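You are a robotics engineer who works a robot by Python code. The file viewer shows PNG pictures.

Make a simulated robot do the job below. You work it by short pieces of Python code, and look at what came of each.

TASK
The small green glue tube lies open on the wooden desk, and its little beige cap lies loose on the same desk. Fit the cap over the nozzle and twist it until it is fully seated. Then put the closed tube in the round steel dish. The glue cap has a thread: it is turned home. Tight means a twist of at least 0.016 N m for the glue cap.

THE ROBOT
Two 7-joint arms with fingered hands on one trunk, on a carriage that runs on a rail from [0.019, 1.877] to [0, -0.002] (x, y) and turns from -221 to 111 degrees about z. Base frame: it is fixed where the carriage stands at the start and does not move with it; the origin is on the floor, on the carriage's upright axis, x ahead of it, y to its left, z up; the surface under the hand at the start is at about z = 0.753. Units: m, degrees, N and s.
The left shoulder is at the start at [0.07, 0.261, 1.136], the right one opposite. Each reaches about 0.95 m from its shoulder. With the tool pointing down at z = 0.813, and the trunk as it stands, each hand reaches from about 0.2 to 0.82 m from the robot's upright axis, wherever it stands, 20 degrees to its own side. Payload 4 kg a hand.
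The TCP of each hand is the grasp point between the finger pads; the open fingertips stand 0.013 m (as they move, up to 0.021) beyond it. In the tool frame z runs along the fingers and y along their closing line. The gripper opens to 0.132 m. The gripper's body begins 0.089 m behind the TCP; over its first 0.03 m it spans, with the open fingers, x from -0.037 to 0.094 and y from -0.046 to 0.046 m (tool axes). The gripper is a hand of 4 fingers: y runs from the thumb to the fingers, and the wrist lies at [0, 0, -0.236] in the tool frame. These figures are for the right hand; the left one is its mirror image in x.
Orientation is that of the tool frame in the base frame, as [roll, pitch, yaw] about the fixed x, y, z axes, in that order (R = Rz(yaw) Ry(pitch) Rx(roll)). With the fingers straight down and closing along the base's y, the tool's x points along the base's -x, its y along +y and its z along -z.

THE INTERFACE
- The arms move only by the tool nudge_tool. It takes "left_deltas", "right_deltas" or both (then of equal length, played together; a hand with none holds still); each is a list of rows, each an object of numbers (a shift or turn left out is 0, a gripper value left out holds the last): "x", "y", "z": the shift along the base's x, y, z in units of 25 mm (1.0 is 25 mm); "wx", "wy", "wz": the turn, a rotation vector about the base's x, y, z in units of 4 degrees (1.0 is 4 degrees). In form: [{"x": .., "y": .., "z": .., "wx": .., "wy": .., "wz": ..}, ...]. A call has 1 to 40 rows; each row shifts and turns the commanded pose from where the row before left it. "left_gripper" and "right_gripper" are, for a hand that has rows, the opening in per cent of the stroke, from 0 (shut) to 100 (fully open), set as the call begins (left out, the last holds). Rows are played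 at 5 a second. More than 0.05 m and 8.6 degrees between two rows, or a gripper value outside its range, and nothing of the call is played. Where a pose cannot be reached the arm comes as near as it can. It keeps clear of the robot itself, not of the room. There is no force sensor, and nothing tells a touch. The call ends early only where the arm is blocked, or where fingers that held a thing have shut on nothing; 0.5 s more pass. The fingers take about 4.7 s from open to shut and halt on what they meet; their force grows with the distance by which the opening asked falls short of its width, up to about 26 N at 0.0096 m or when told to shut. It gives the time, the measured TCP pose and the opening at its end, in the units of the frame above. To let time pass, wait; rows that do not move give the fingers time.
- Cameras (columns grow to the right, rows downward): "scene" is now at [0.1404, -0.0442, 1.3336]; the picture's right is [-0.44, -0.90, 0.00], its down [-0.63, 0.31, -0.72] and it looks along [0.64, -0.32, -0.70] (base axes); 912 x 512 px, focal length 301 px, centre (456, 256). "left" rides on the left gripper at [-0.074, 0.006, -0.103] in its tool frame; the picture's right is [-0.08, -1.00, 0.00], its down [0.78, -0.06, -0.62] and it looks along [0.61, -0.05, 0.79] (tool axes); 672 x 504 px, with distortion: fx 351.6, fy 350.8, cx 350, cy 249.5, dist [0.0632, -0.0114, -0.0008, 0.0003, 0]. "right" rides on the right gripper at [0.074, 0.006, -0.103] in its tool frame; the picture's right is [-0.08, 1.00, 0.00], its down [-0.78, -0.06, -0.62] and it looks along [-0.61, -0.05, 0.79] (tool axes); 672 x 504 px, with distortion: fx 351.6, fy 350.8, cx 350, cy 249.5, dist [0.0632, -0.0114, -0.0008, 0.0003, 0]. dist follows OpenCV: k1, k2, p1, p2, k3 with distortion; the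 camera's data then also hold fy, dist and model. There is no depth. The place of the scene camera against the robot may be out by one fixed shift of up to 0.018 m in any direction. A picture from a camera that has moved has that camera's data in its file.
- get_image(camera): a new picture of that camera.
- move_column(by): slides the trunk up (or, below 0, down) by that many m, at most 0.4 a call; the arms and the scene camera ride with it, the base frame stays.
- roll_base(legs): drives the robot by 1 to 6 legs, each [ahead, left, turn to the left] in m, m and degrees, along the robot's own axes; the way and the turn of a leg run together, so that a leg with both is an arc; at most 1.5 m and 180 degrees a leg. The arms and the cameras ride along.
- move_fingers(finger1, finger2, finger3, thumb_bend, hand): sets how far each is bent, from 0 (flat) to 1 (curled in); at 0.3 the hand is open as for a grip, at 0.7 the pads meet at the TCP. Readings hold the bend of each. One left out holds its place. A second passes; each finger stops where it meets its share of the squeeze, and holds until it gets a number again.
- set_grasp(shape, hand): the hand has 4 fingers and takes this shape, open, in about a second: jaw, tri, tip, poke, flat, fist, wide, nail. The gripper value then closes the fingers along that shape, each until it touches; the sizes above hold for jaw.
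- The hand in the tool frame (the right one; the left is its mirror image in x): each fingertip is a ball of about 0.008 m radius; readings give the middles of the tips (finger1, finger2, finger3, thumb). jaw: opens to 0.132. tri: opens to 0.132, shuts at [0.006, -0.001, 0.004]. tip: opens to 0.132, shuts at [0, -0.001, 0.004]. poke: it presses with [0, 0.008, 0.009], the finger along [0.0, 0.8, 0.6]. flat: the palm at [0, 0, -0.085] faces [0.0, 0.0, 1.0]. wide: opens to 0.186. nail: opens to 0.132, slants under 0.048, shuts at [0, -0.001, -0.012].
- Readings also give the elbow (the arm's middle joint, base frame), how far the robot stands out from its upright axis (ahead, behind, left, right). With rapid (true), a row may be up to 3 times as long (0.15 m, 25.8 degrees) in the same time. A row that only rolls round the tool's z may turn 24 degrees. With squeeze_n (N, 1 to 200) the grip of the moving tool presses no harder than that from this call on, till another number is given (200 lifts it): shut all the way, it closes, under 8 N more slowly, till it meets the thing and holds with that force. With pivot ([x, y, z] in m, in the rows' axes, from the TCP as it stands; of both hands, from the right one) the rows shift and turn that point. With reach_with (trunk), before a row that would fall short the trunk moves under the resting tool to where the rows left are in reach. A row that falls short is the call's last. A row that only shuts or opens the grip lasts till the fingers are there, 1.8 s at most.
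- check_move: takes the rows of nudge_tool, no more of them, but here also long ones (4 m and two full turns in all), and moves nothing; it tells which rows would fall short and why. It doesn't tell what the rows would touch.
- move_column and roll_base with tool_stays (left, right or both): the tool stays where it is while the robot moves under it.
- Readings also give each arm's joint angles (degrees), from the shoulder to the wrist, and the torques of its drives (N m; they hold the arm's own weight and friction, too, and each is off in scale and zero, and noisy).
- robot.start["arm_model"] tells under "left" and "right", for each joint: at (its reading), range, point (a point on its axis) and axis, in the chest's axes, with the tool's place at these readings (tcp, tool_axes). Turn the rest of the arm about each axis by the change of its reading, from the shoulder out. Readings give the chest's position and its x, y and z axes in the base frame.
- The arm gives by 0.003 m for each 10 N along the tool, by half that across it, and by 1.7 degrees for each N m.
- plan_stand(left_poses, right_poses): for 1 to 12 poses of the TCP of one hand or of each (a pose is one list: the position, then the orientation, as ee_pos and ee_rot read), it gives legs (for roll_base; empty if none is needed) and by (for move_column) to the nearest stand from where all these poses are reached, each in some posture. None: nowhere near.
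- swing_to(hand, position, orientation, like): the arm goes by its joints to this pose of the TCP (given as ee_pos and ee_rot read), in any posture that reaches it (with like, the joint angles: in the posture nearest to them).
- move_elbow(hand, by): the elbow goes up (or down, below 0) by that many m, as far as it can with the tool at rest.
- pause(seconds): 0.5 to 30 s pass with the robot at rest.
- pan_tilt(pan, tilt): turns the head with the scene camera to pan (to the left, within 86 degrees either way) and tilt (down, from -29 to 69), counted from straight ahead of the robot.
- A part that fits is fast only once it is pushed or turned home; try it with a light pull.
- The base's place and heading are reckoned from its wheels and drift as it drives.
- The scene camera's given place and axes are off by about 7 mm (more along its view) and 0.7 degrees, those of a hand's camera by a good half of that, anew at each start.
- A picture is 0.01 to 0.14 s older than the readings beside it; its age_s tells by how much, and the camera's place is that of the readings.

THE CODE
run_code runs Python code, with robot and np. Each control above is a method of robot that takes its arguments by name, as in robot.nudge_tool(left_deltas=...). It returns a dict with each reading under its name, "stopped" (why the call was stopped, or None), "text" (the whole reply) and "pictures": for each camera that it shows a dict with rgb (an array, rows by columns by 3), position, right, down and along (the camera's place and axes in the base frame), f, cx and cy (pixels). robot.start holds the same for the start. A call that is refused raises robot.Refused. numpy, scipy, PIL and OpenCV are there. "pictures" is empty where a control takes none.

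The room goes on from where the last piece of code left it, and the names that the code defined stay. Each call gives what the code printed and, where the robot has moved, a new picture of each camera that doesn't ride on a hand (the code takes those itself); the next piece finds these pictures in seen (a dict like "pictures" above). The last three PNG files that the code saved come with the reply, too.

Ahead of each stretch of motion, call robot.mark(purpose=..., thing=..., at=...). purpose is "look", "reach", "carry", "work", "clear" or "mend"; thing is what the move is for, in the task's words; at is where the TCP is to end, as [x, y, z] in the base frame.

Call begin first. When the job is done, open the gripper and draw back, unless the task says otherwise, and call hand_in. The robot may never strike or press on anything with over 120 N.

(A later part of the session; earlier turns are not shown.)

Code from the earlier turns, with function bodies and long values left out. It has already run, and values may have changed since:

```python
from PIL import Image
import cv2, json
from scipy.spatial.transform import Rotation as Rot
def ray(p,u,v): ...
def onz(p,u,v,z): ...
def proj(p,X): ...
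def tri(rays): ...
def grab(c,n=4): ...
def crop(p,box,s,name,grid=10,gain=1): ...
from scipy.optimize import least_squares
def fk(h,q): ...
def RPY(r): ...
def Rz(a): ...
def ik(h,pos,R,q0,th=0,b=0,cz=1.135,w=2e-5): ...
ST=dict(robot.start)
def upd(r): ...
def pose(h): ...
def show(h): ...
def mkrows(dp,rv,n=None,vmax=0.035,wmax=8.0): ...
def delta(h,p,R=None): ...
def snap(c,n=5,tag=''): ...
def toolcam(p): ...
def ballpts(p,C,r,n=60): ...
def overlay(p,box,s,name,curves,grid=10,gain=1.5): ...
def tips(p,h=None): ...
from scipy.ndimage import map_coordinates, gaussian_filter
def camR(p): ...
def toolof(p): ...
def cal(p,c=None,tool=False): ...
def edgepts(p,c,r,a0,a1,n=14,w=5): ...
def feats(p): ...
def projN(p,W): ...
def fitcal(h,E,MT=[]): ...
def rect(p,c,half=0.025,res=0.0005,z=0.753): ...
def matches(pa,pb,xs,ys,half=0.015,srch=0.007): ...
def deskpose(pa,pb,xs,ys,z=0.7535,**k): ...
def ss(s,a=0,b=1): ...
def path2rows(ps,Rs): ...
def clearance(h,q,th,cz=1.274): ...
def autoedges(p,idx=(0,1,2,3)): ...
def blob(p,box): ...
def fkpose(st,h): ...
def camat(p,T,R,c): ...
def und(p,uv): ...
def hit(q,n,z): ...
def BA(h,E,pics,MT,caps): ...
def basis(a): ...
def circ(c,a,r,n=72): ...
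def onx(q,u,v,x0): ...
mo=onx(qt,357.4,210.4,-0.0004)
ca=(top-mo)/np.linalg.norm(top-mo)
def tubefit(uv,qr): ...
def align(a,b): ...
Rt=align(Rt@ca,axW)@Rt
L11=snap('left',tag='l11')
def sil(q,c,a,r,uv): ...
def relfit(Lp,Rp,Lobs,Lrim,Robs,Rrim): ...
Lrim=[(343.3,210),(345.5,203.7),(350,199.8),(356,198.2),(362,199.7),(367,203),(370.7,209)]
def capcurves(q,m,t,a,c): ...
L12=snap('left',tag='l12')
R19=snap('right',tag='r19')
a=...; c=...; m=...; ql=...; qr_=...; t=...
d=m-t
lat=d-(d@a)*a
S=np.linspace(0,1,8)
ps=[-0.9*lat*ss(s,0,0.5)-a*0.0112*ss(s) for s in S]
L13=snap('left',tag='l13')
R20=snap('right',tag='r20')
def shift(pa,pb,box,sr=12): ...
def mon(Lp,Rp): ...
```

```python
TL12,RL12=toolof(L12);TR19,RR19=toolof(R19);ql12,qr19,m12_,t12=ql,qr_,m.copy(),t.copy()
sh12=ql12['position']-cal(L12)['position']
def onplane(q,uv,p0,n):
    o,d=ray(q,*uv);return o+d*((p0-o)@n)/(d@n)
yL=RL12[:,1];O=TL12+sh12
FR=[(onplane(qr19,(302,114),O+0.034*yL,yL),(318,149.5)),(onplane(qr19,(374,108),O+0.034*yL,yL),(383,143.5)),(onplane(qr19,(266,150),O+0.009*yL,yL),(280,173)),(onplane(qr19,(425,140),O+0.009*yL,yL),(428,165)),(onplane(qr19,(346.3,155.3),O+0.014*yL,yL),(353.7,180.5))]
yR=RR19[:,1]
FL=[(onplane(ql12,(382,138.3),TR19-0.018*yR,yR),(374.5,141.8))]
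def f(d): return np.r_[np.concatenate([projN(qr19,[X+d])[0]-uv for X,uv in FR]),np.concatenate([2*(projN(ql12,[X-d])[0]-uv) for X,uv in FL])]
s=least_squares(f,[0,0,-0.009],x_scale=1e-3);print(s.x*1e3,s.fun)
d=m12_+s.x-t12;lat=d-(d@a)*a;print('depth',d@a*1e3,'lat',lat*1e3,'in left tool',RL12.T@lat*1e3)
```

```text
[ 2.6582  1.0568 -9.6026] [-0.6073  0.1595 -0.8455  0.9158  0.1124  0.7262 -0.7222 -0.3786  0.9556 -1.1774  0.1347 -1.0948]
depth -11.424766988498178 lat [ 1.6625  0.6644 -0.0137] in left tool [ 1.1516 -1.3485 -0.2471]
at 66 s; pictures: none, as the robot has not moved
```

```python
S=np.linspace(0,1,5)
ps=[np.array([-0.0009,-0.0004,0])*ss(s,0.3,1)+a*0.003*ss(s,0,0.6) for s in S]
upd(robot.nudge_tool(left_deltas=path2rows(ps,[np.eye(3)]*len(S))));show('left')
L14=snap('left',tag='l14');R21=snap('right',tag='r21');print(ST['left_joint torques'],ST['right_joint torques']);mon(L14,R21)
def track(Lp,Rp):
    s1=shift(R20,Rp,(334,166,374,183),14);s2=shift(R20,Rp,(260,160,300,180),14);s3=shift(R20,Rp,(408,152,450,172),14);s4=shift(L13,Lp,(362,126,386,158),14)
    print(*[np.array(s) for s in (s1,s2,s3,s4)])
    d0=np.array([2.6582,1.0568,-9.6026])/1e3
    def f(d):
        r=[projN(qr19,[FR[k][0]+d])[0]-projN(qr19,[FR[k][0]+d0])[0]-np.array(s[:2]) for k,s in ((4,s1),(2,s2),(3,s3))]
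        r.append(2*(projN(ql12,[FL[0][0]-d])[0]-projN(ql12,[FL[0][0]-d0])[0]-np.array(s4[:2])));return np.concatenate(r)
    s=least_squares(f,d0,x_scale=1e-3);d=m12_+s.x-t12;lat=d-(d@a)*a;print('hand depth',d@a*1e3,'lat',lat*1e3,'in left tool',RL12.T@lat*1e3,'rms',s.fun.std());return d@a,lat
dep,lat=track(L14,R21)
crop(L14,(325,160,405,260),10,'a.png',5,1.7);crop(R21,(315,125,390,220),10,'b.png',5,1.8);
```

```text
left t 66.9 pos [0.6341, -0.1722, 0.9931] rot [169.1, -0.1, -28.2] open 0.0138 q [82.0, 36.1, -85.5, 73.9, -87.8, 80.8, 129.9] elbow [0.5689, 0.1872, 1.2314] chest [-0.0009, 0.0005, 1.2745]
[23.53, 1.16, 8.4, -1.09, 1.05, -0.28, 0.39] [22.38, -1.68, 6.55, 2.05, 0.96, 0.25, -0.23]
label 0.0 0.0 1.0 dots 0.2 0.2 1.0 captop 0.2 -0.2 0.97
[-5.2  -0.6   0.98] [-5.4 -0.8  1. ] [-4.6  -0.8   0.99] [0.6  3.2  0.96]
hand depth -10.792621120254726 lat [ 0.1096  1.0774 -0.0128] in left tool [-0.4123 -0.9847 -0.1823] rms 0.0541518546690749
at 67 s; pictures: scene, a.png, b.png
```

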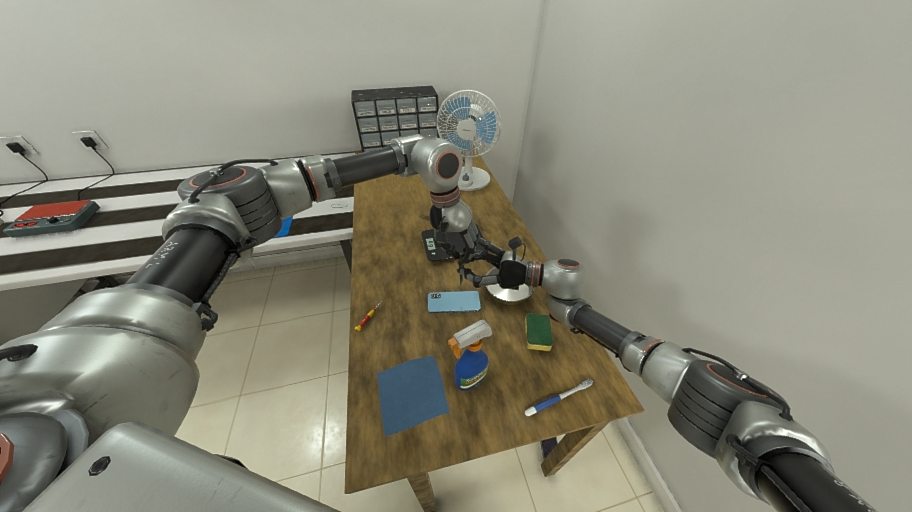

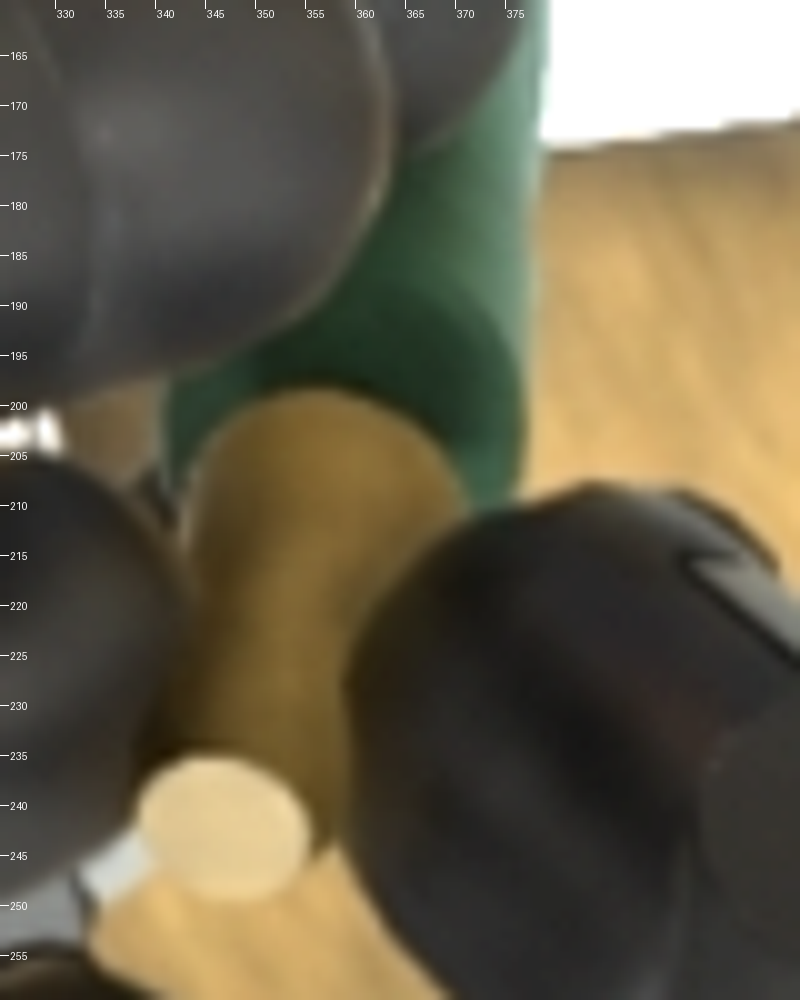

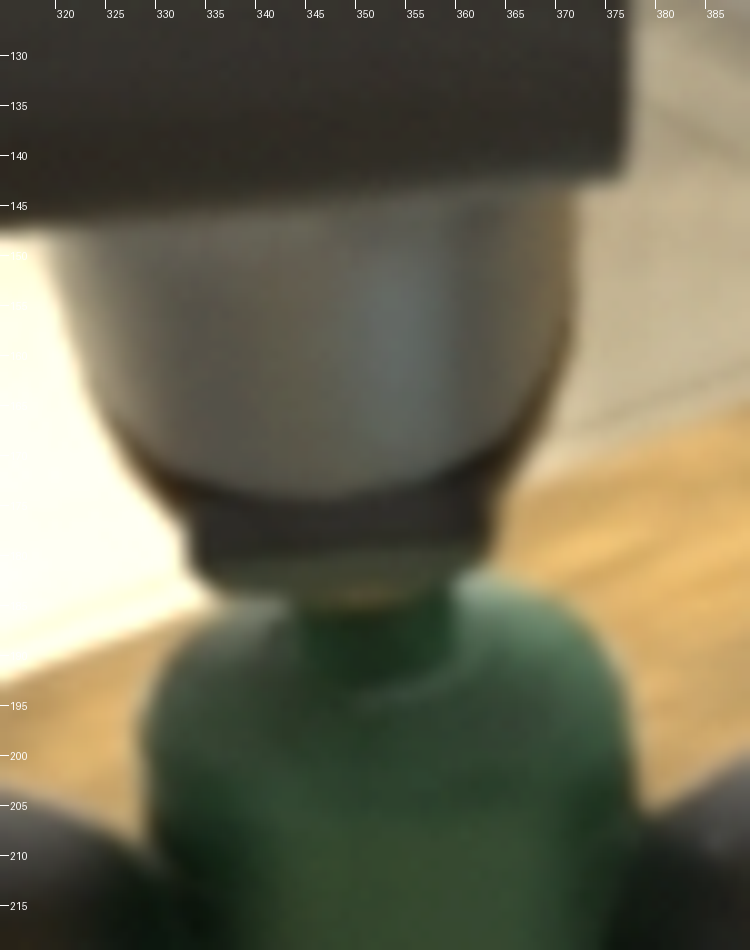

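```python
S=np.linspace(0,1,6)
ps=[np.array([-0.0001,-0.0009,0])*ss(s,0,0.4)-a*0.002*ss(s,0.4,1) for s in S]
upd(robot.nudge_tool(left_deltas=path2rows(ps,[np.eye(3)]*len(S))));show('left')
L15=snap('left',tag='l15');R22=snap('right',tag='r22');print(ST['left_joint torques'],ST['right_joint torques']);mon(L15,R22)
dep,lat=track(L15,R22)
crop(L15,(325,160,405,260),10,'a.png',5,1.7);crop(R22,(315,125,390,220),10,'b.png',5,1.8);
```

```text
left t 68.1 pos [0.6332, -0.1726, 0.9934] rot [169.1, -0.1, -28.2] open 0.0138 q [81.9, 35.9, -85.5, 73.8, -87.8, 80.7, 129.9] elbow [0.5661, 0.1844, 1.2322] chest [-0.001, 0.0006, 1.2745]
[23.78, 0.93, 8.6, -1.35, 1.04, -0.35, 0.26] [22.38, -2.26, 6.36, 2.79, 0.93, 0.3, -0.22]
label 0.0 0.0 1.0 dots 0.0 -0.2 1.0 captop 0.0 0.0 0.97
[-4.    2.2   0.98] [-4.6   2.    0.99] [-3.4   2.    0.99] [2.4  3.4  0.95]
hand depth -11.330974687615148 lat [-0.0511  0.235  -0.0025] in left tool [-0.156  -0.1799 -0.0334] rms 0.06590403918176743
at 68 s; pictures: scene, a.png, b.png
```

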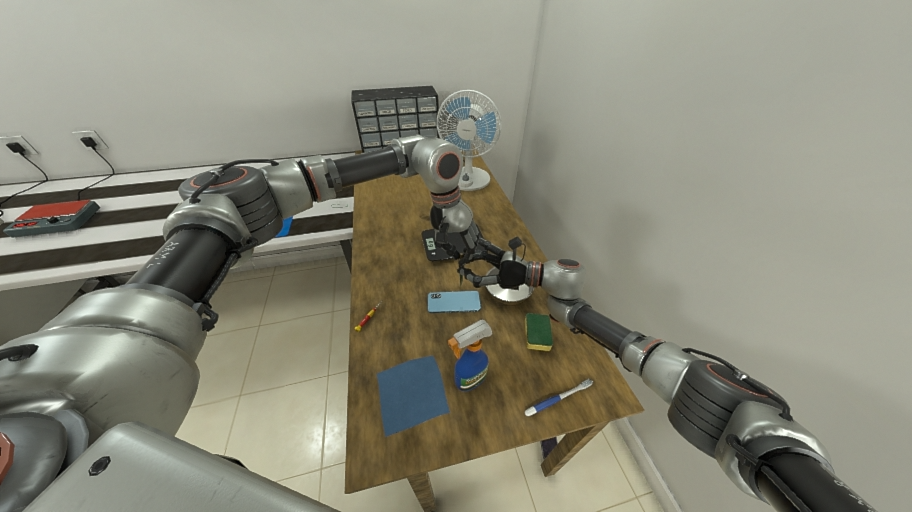

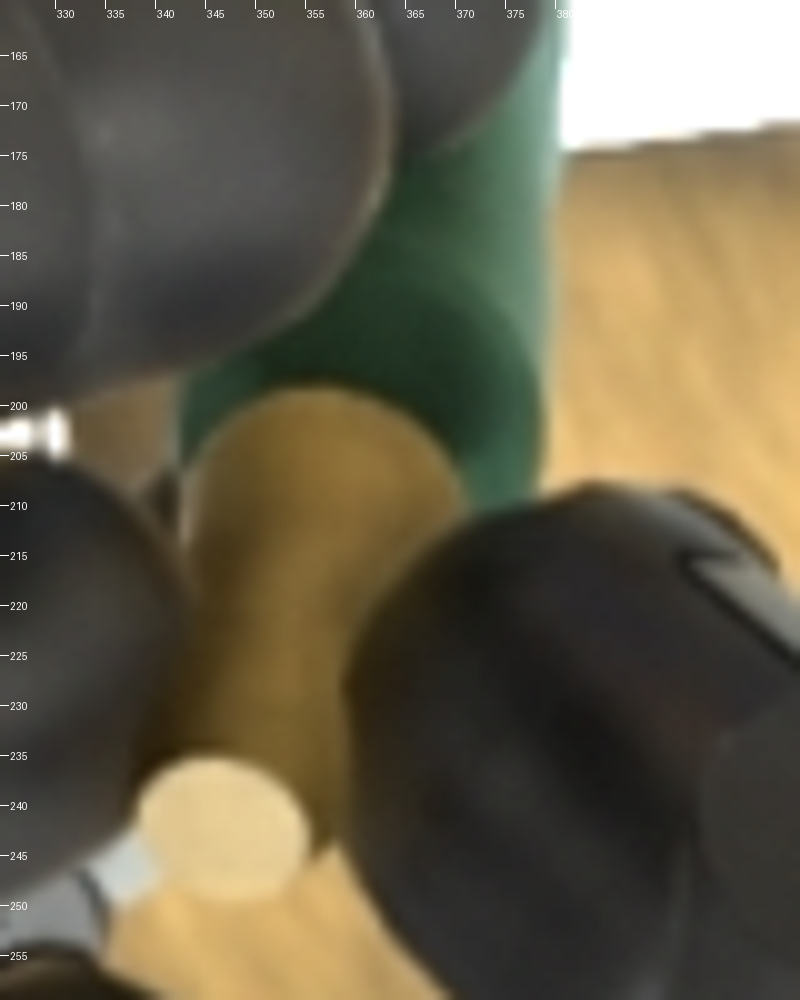

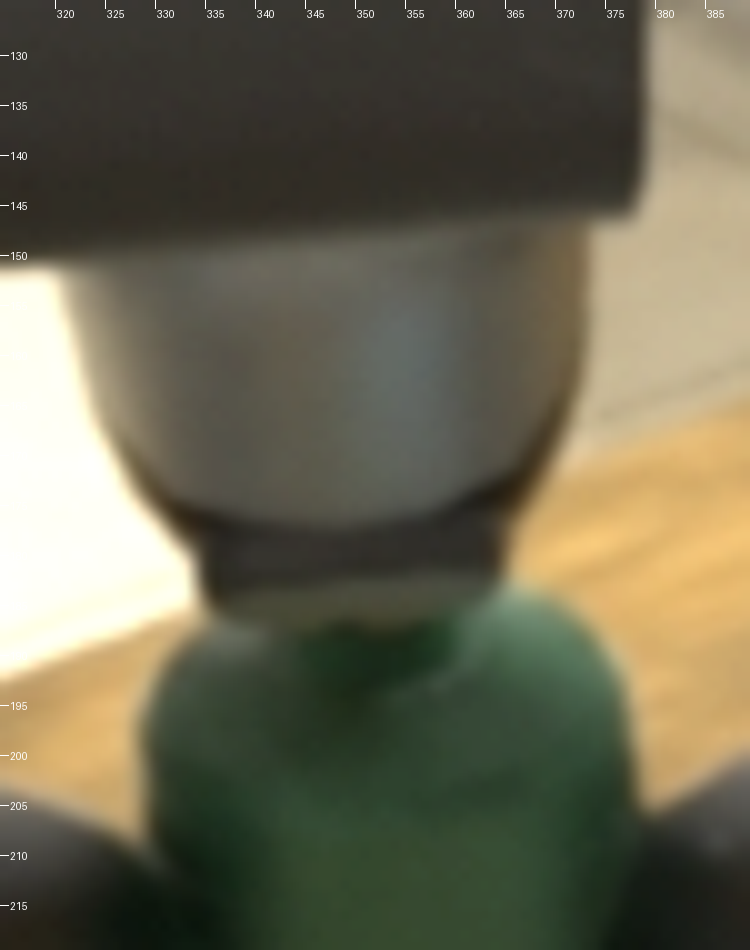

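```python
upd(robot.nudge_tool(left_deltas=mkrows(-a*0.0025+[0,-0.0001,0],[0,0,0],n=3)));show('left')
L16=snap('left',tag='l16');R23=snap('right',tag='r23');print(ST['left_joint torques'],ST['right_joint torques']);mon(L16,R23)
dep,lat=track(L16,R23)
crop(L16,(325,160,405,260),10,'a.png',5,1.7);crop(R23,(315,125,390,220),10,'b.png',5,1.8);
```

```text
left t 69.0 pos [0.6344, -0.1732, 0.9904] rot [168.8, -0.1, -28.4] open 0.0138 q [81.7, 35.8, -85.5, 73.6, -88.0, 80.4, 129.8] elbow [0.5664, 0.1865, 1.2319] chest [-0.001, 0.0006, 1.2745]
[22.45, 0.77, 7.96, -1.24, 1.03, -0.16, 0.31] [23.09, -2.94, 7.32, 2.85, 1.28, 0.41, -0.27]
label 0.2 0.2 0.99 dots 0.0 -0.8 0.99 captop -0.2 0.6 0.97
[-2.2  9.2  0.9] [-1.6   9.    0.99] [-2.8   9.6   0.96] [2.6  4.8  0.99]
hand depth -13.78797507482999 lat [ 0.1153 -0.2392  0.0023] in left tool [0.2146 0.1538 0.0287] rms 0.1767116270664734
at 69 s; pictures: scene, a.png, b.png
```

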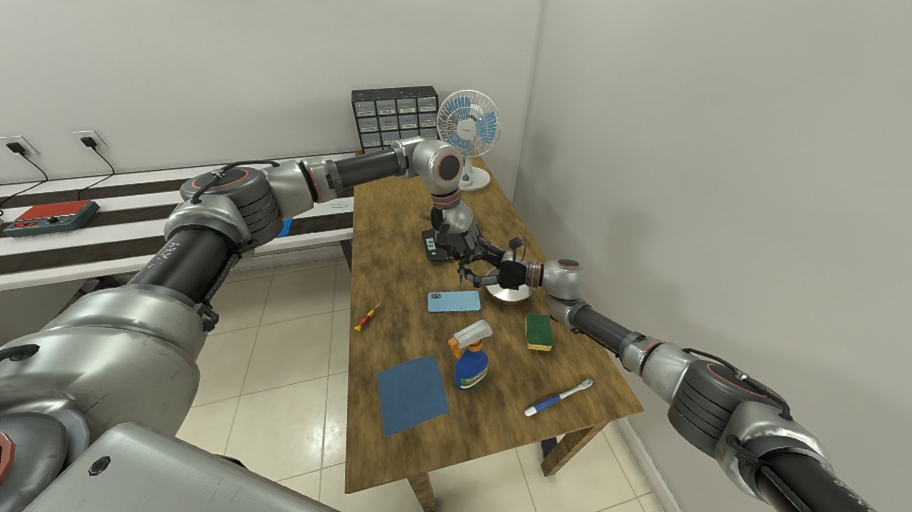

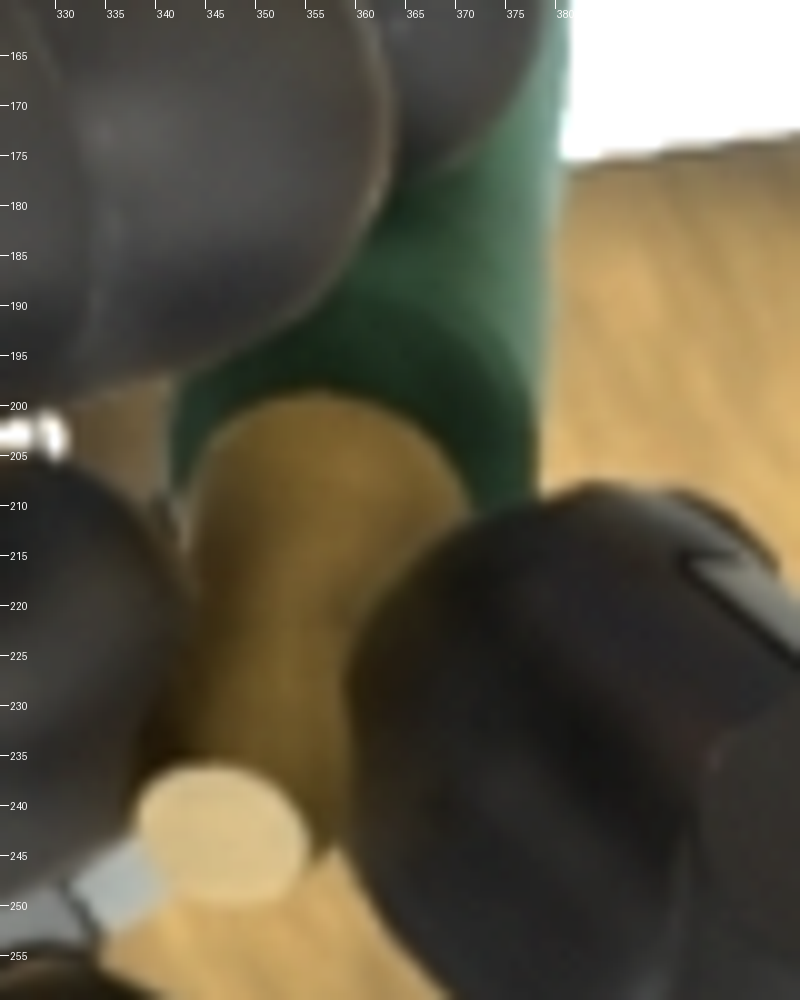

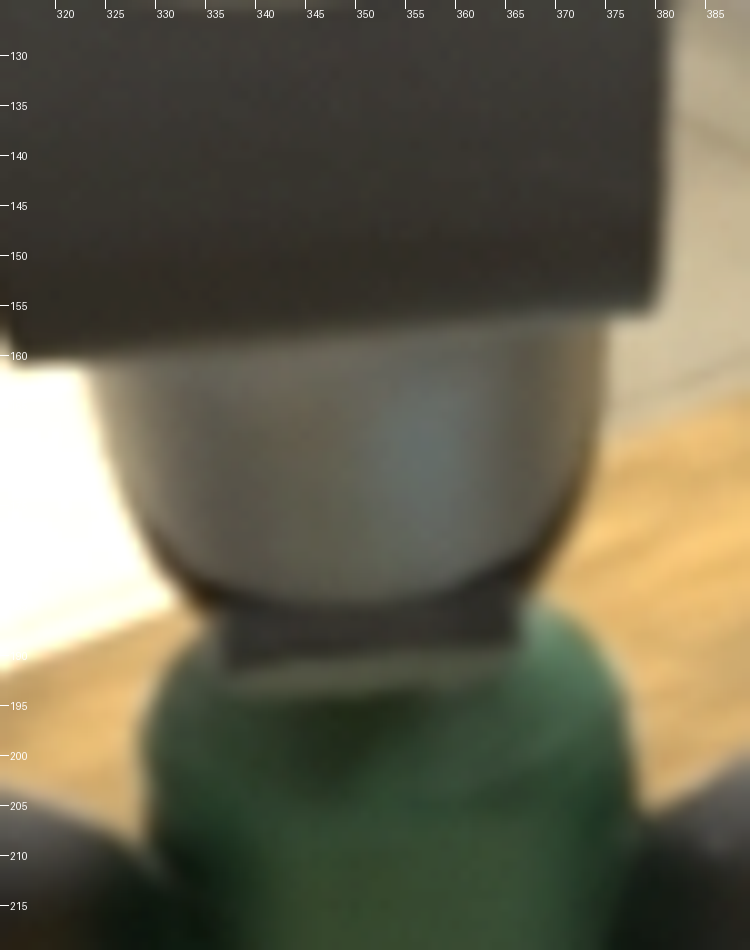

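```python
capmid=mo+0.006*ca
Rcmd=Rt.copy();turned=0
def screwrows(deg,dz,latc=np.zeros(3),R0_=None):
    R0_=Rcmd if R0_ is None else R0_
    n=int(np.ceil(abs(deg)/8.0))+1;w=np.ones(n);w[0]=w[-1]=0.5;s=np.r_[0,np.cumsum(w)/w.sum()]
    Rs=[Rot.from_rotvec(-a*np.radians(deg)*k).as_matrix()@R0_ for k in s]
    ps=[-(R_@capmid)-a*dz*k+np.array(latc)*min(1,k*4) for R_,k in zip(Rs,s)]
    return path2rows(ps,Rs),Rs[-1]
print(robot.check_move(left_deltas=screwrows(296,0.0015)[0])['text'])
robot.mark(purpose='work',thing='beige cap',at=[0.634,-0.178,0.988])
rows,Rn=screwrows(90,0.0004)
r=upd(robot.nudge_tool(left_deltas=rows));Rcmd=Rn;turned+=90;show('left')
L17=snap('left',tag='l17');R24=snap('right',tag='r24');print(ST['left_joint torques'],ST['right_joint torques']);mon(L17,R24)
crop(L17,(315,160,405,260),9,'a.png',5,1.7);crop(R24,(300,115,400,225),8,'b.png',5,1.8);Image.fromarray(np.hstack([L17['rgb'],R24['rgb']])).save('c.png')
```

```text
every row is in reach
left fingertips at the last pose, as now bent (base frame): [[0.616, -0.195, 0.988], [0.637, -0.185, 0.987], [0.654, -0.169, 0.987], [0.625, -0.168, 0.986]]
left t 72.0 pos [0.6343, -0.1792, 0.9912] rot [169.6, -0.9, -118.6] open 0.0138 q [83.9, 24.9, -88.0, 57.9, -87.7, 94.6, 35.7] elbow [0.562, 0.116, 1.2372] chest [-0.001, 0.0005, 1.2745]
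[25.5, 1.27, 7.33, -0.63, 0.9, -0.01, 0.25] [23.19, -1.85, 7.98, 2.55, 1.35, 0.31, -0.11]
label 0.4 -0.4 0.98 dots 1.0 -3.0 0.97 captop 2.2 -12.0 0.5
at 72 s; pictures: scene, a.png, b.png, c.png
```

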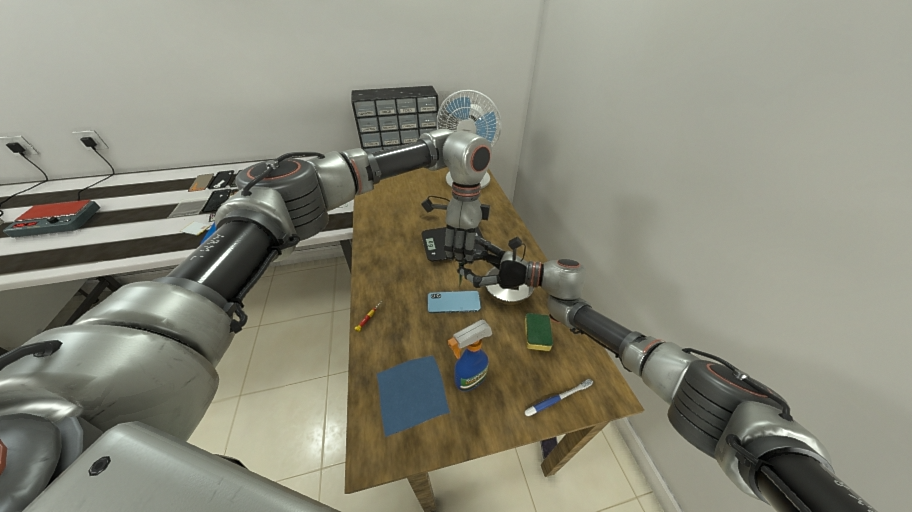

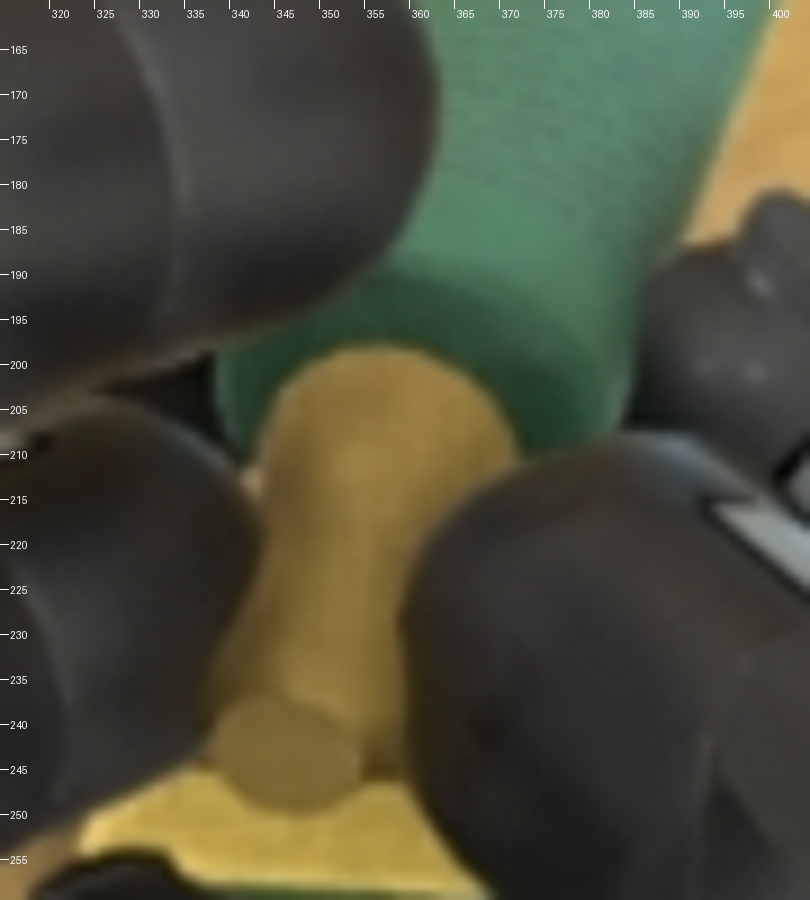

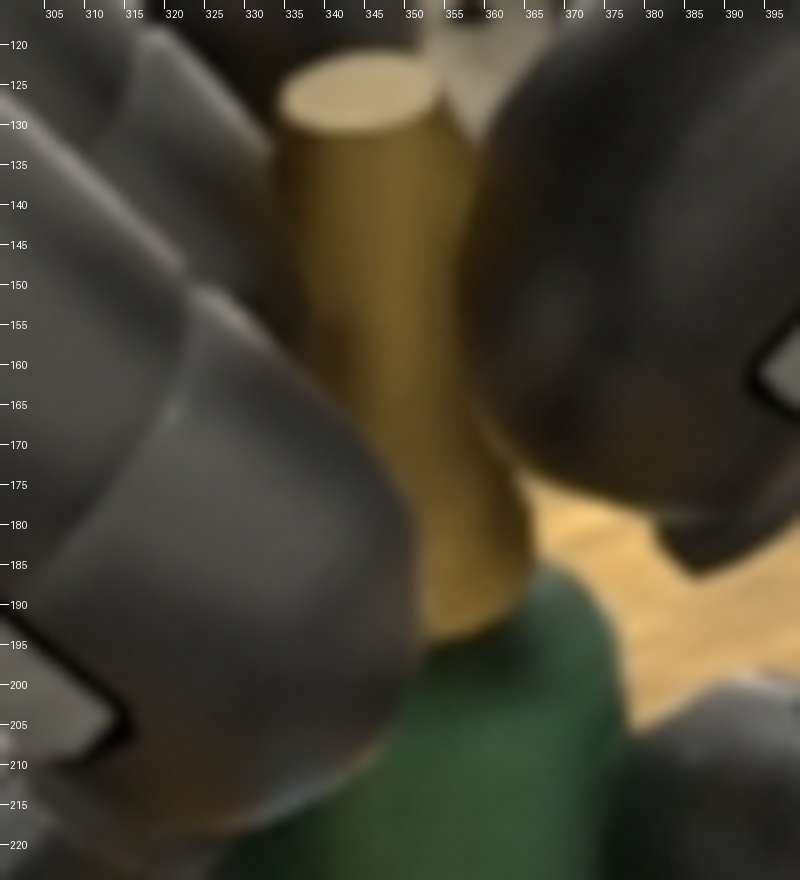

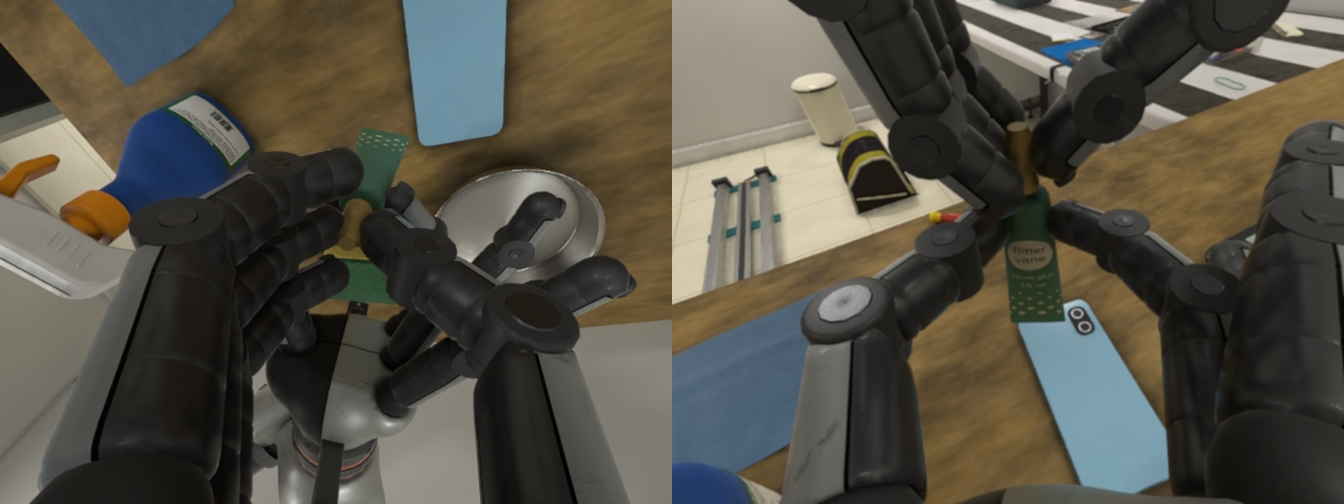

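```python
zR=RR19[:,2]-a*(a@RR19[:,2]);yR=RR19[:,1]
rows,Rn=screwrows(100,0.0005,0.0005*zR+0.0003*yR)
r=upd(robot.nudge_tool(left_deltas=rows));Rcmd=Rn;turned+=100;show('left')
L18=snap('left',tag='l18');R25=snap('right',tag='r25');print(ST['left_joint torques'],ST['right_joint torques']);mon(L18,R25)
print(ST['left_fingertips'],ST['right_fingertips'])
crop(L18,(315,160,405,260),9,'a.png',5,1.7);crop(R25,(300,115,400,225),8,'b.png',5,1.8);Image.fromarray(np.hstack([L18['rgb'],R25['rgb']])).save('c.png')
```

```text
left t 75.4 pos [0.6289, -0.1802, 0.9902] rot [170.3, 0.2, 141.7] open 0.0138 q [88.0, 25.3, -93.5, 71.1, -98.0, 91.2, -50.8] elbow [0.5619, 0.115, 1.26] chest [-0.001, 0.0005, 1.2745]
[24.12, 0.58, 7.48, -1.82, 0.91, 0.07, 0.34] [23.02, -2.53, 7.66, 2.04, 1.28, 0.39, -0.24]
label 0.4 -0.2 0.99 dots 1.8 -1.2 0.99 captop -0.8 1.2 0.56
[[-0.0232, 0.009, 0.0041], [0.0001, 0.0123, 0.0053], [0.0232, 0.0096, 0.0058], [-0.0003, -0.0073, 0.0028]] [[0.0227, 0.0866, 0.0001], [0.0, 0.0131, 0.0047], [-0.0222, 0.0771, 0.004], [0.0004, -0.0169, 0.0029]]
at 75 s; pictures: scene, a.png, b.png, c.png
```

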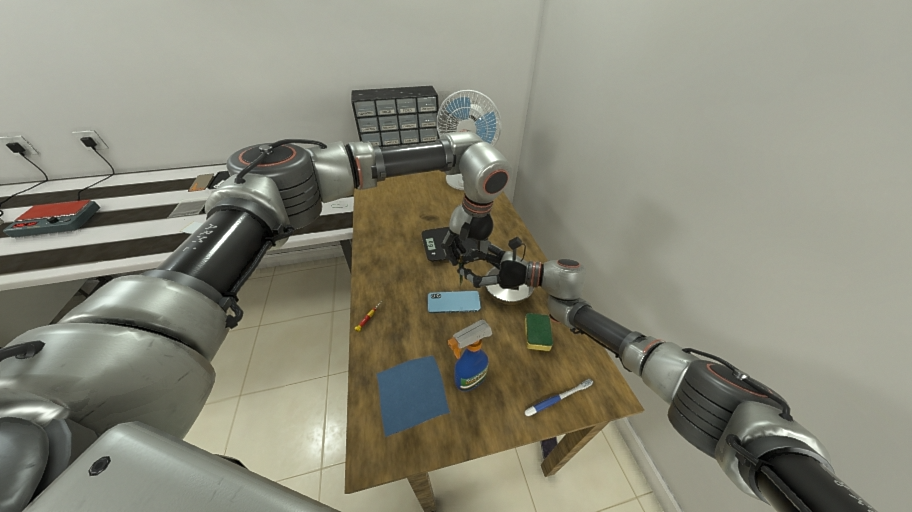

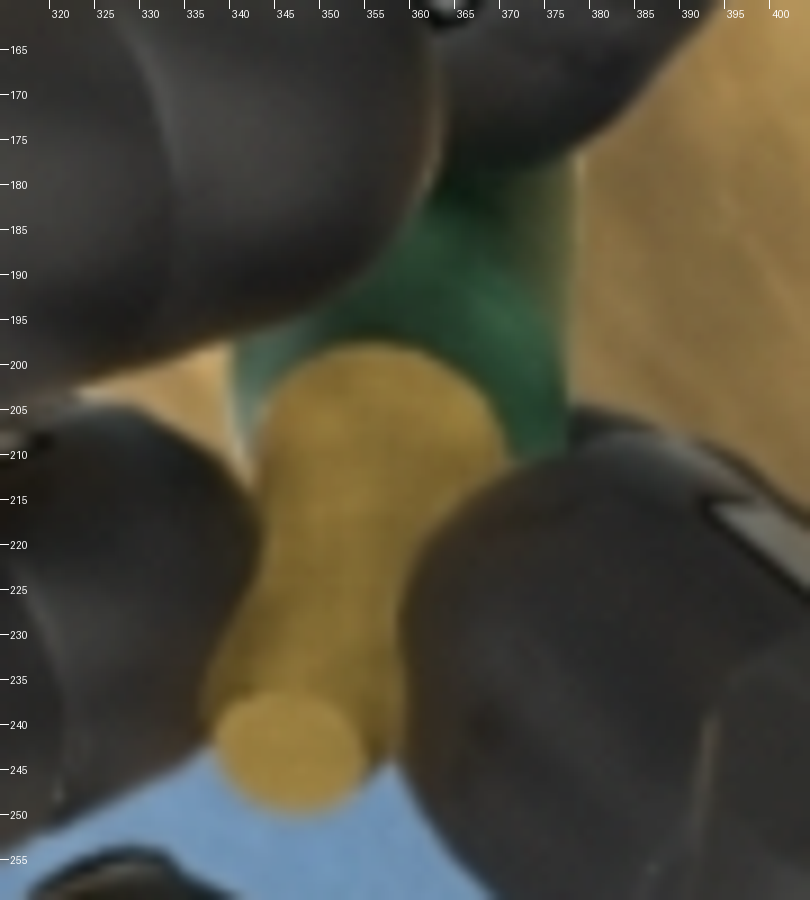

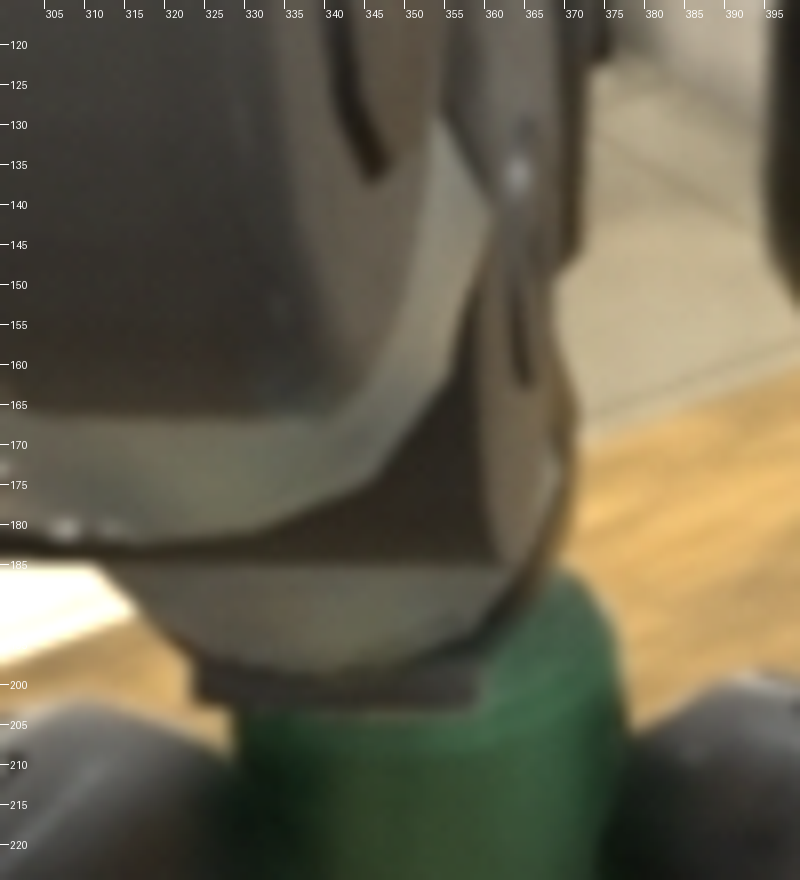

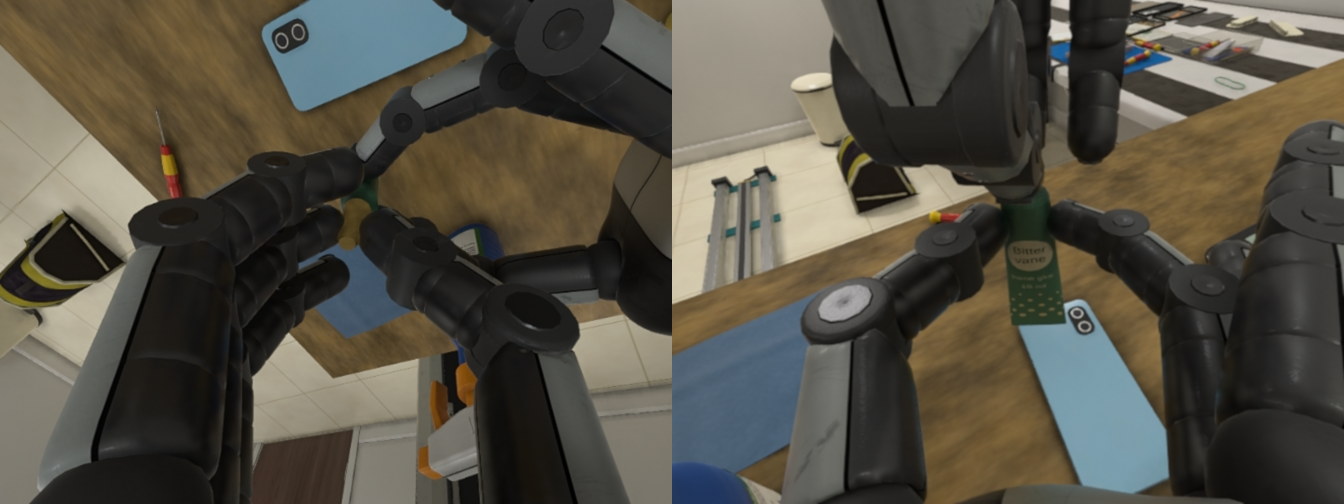

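```python
rows,Rn=screwrows(108,0.0006,0.0001*zR+0.0005*yR)
print(robot.check_move(left_deltas=rows)['text'][:150])
r=upd(robot.nudge_tool(left_deltas=rows));Rcmd=Rn;turned+=108;show('left')
L19=snap('left',tag='l19');R26=snap('right',tag='r26');print(ST['left_joint torques'],ST['right_joint torques']);mon(L19,R26)
print(ST['left_fingertips'],ST['right_fingertips'])
crop(L19,(315,160,405,260),9,'a.png',5,1.7);crop(R26,(300,115,400,225),8,'b.png',5,1.8);Image.fromarray(np.hstack([L19['rgb'],R26['rgb']])).save('c.png')
```

```text
every row is in reach
left fingertips at the last pose, as now bent (base frame): [[0.616, -0.194, 0.988], [0.638, -0.185, 0.987], [0.655, -0.17, 0.98
left t 78.8 pos [0.6288, -0.1739, 0.9903] rot [169.5, 0.5, 33.8] open 0.0138 q [87.4, 36.8, -93.4, 82.9, -95.0, 74.7, -158.0] elbow [0.5686, 0.1908, 1.254] chest [-0.001, 0.0006, 1.2748]
[22.33, 0.37, 9.01, -1.57, 1.01, -0.39, 0.3] [22.84, -1.83, 6.76, 2.97, 0.98, 0.36, -0.11]
label 0.2 -0.4 0.98 dots -0.4 -1.8 0.98 captop -0.2 0.2 0.92
[[-0.0232, 0.009, 0.0041], [0.0001, 0.0123, 0.0053], [0.0232, 0.0096, 0.0058], [-0.0003, -0.0073, 0.0028]] [[0.0227, 0.0866, 0.0001], [0.0, 0.0131, 0.0047], [-0.0222, 0.0771, 0.004], [0.0004, -0.0169, 0.0029]]
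at 79 s; pictures: scene, a.png, b.png, c.png
```

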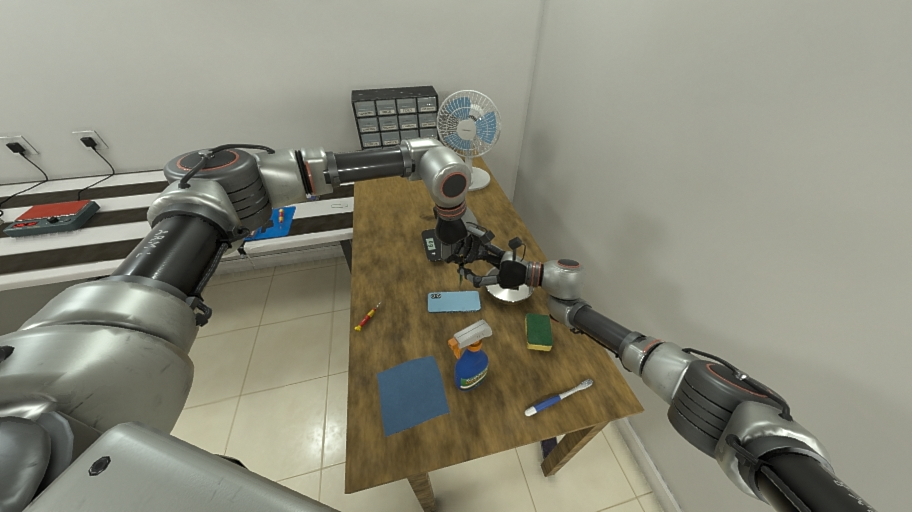

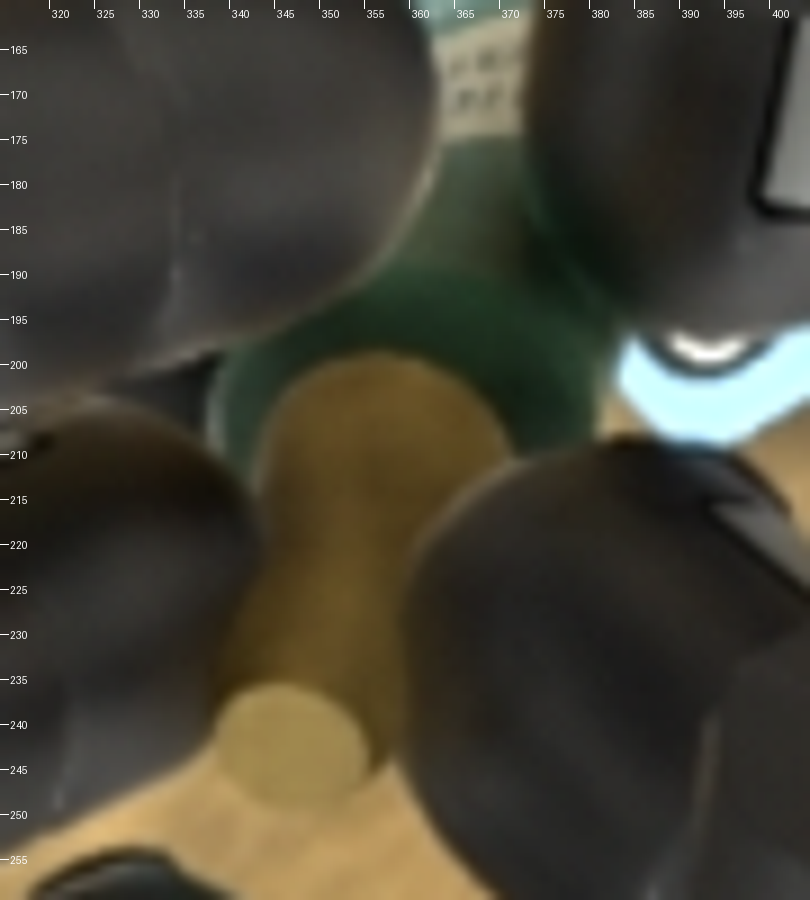

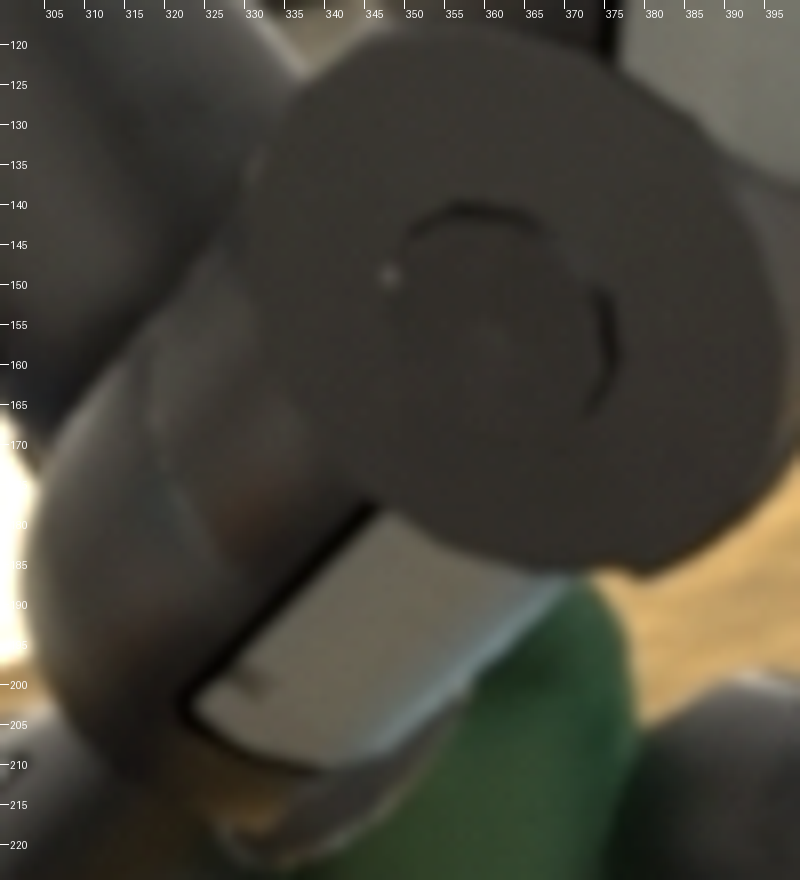

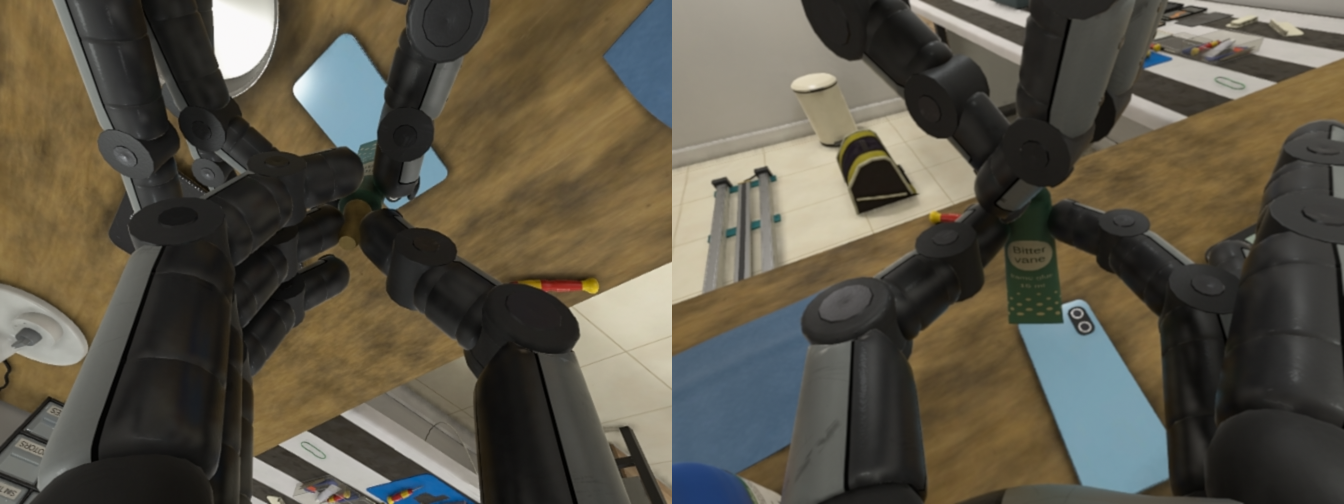

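```python
S=np.linspace(0,1,30);w=np.ones(29);w[0]=w[-1]=0.33;w[1]=w[-2]=0.67;K=np.r_[0,np.cumsum(w)/w.sum()]
tilt=Rot.from_matrix(align(np.array([0,0,-1.]),ca)).as_rotvec()   # in the tool frame
mid2=np.array([0,-0.0003,capmid[2]])
Rs=[Rot.from_rotvec(a*np.radians(208)*k).as_matrix()@Rcmd@Rot.from_rotvec(tilt*ss(k,0,0.4)).as_matrix() for k in K]
ps=[-(R_@(capmid+(mid2-capmid)*ss(k,0,0.25))) for R_,k in zip(Rs,K)]
print(Rs[-1][:,2],a)
rows=[{'x':0}]*4+path2rows(ps,Rs)
print(robot.check_move(left_deltas=rows)['text'][:250])
upd(robot.nudge_tool(left_deltas=rows,left_gripper=17,squeeze_n=9));Rcmd=Rs[-1];show('left')
L20=snap('left',tag='l20');R27=snap('right',tag='r27');print(ST['left_joint torques'],ST['right_joint torques']);mon(L20,R27)
print(ST['left_fingertips'],ST['right_fingertips'])
crop(L20,(315,160,405,260),9,'a.png',5,1.7);crop(R27,(300,115,400,225),8,'b.png',5,1.8);Image.fromarray(np.hstack([L20['rgb'],R27['rgb']])).save('c.png')
```

```text
[-0.0036 -0.0115 -0.9999] [0.0037 0.0115 0.9999]
every row is in reach
left fingertips at the last pose, as now bent (base frame): [[0.635, -0.153, 0.987], [0.621, -0.171, 0.985], [0.612, -0.193, 0.986], [0.639, -0.181, 0.988]]
left t 86.5 pos [0.6322, -0.178, 0.991] rot [180.0, -0.7, -118.5] open 0.0233 q [86.6, 30.3, -92.3, 71.5, -91.1, 84.9, 44.1] elbow [0.5688, 0.1482, 1.2552] chest [0.0013, -0.0014, 1.2755]
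[24.7, 1.02, 8.97, -1.13, 0.88, -0.26, 0.27] [22.32, -2.51, 6.55, 2.71, 1.0, 0.26, -0.31]
label 0.4 -0.2 0.99 dots 0.2 -0.4 0.99 captop -10.4 -12.0 0.43
[[-0.0231, 0.019, 0.0044], [0.0, 0.0195, 0.0057], [0.0226, 0.0187, 0.0051], [0.0002, -0.021, 0.0039]] [[0.0227, 0.0866, 0.0001], [0.0, 0.0131, 0.0047], [-0.0222, 0.0771, 0.004], [0.0004, -0.0169, 0.0029]]
at 86 s; pictures: scene, a.png, b.png, c.png
```

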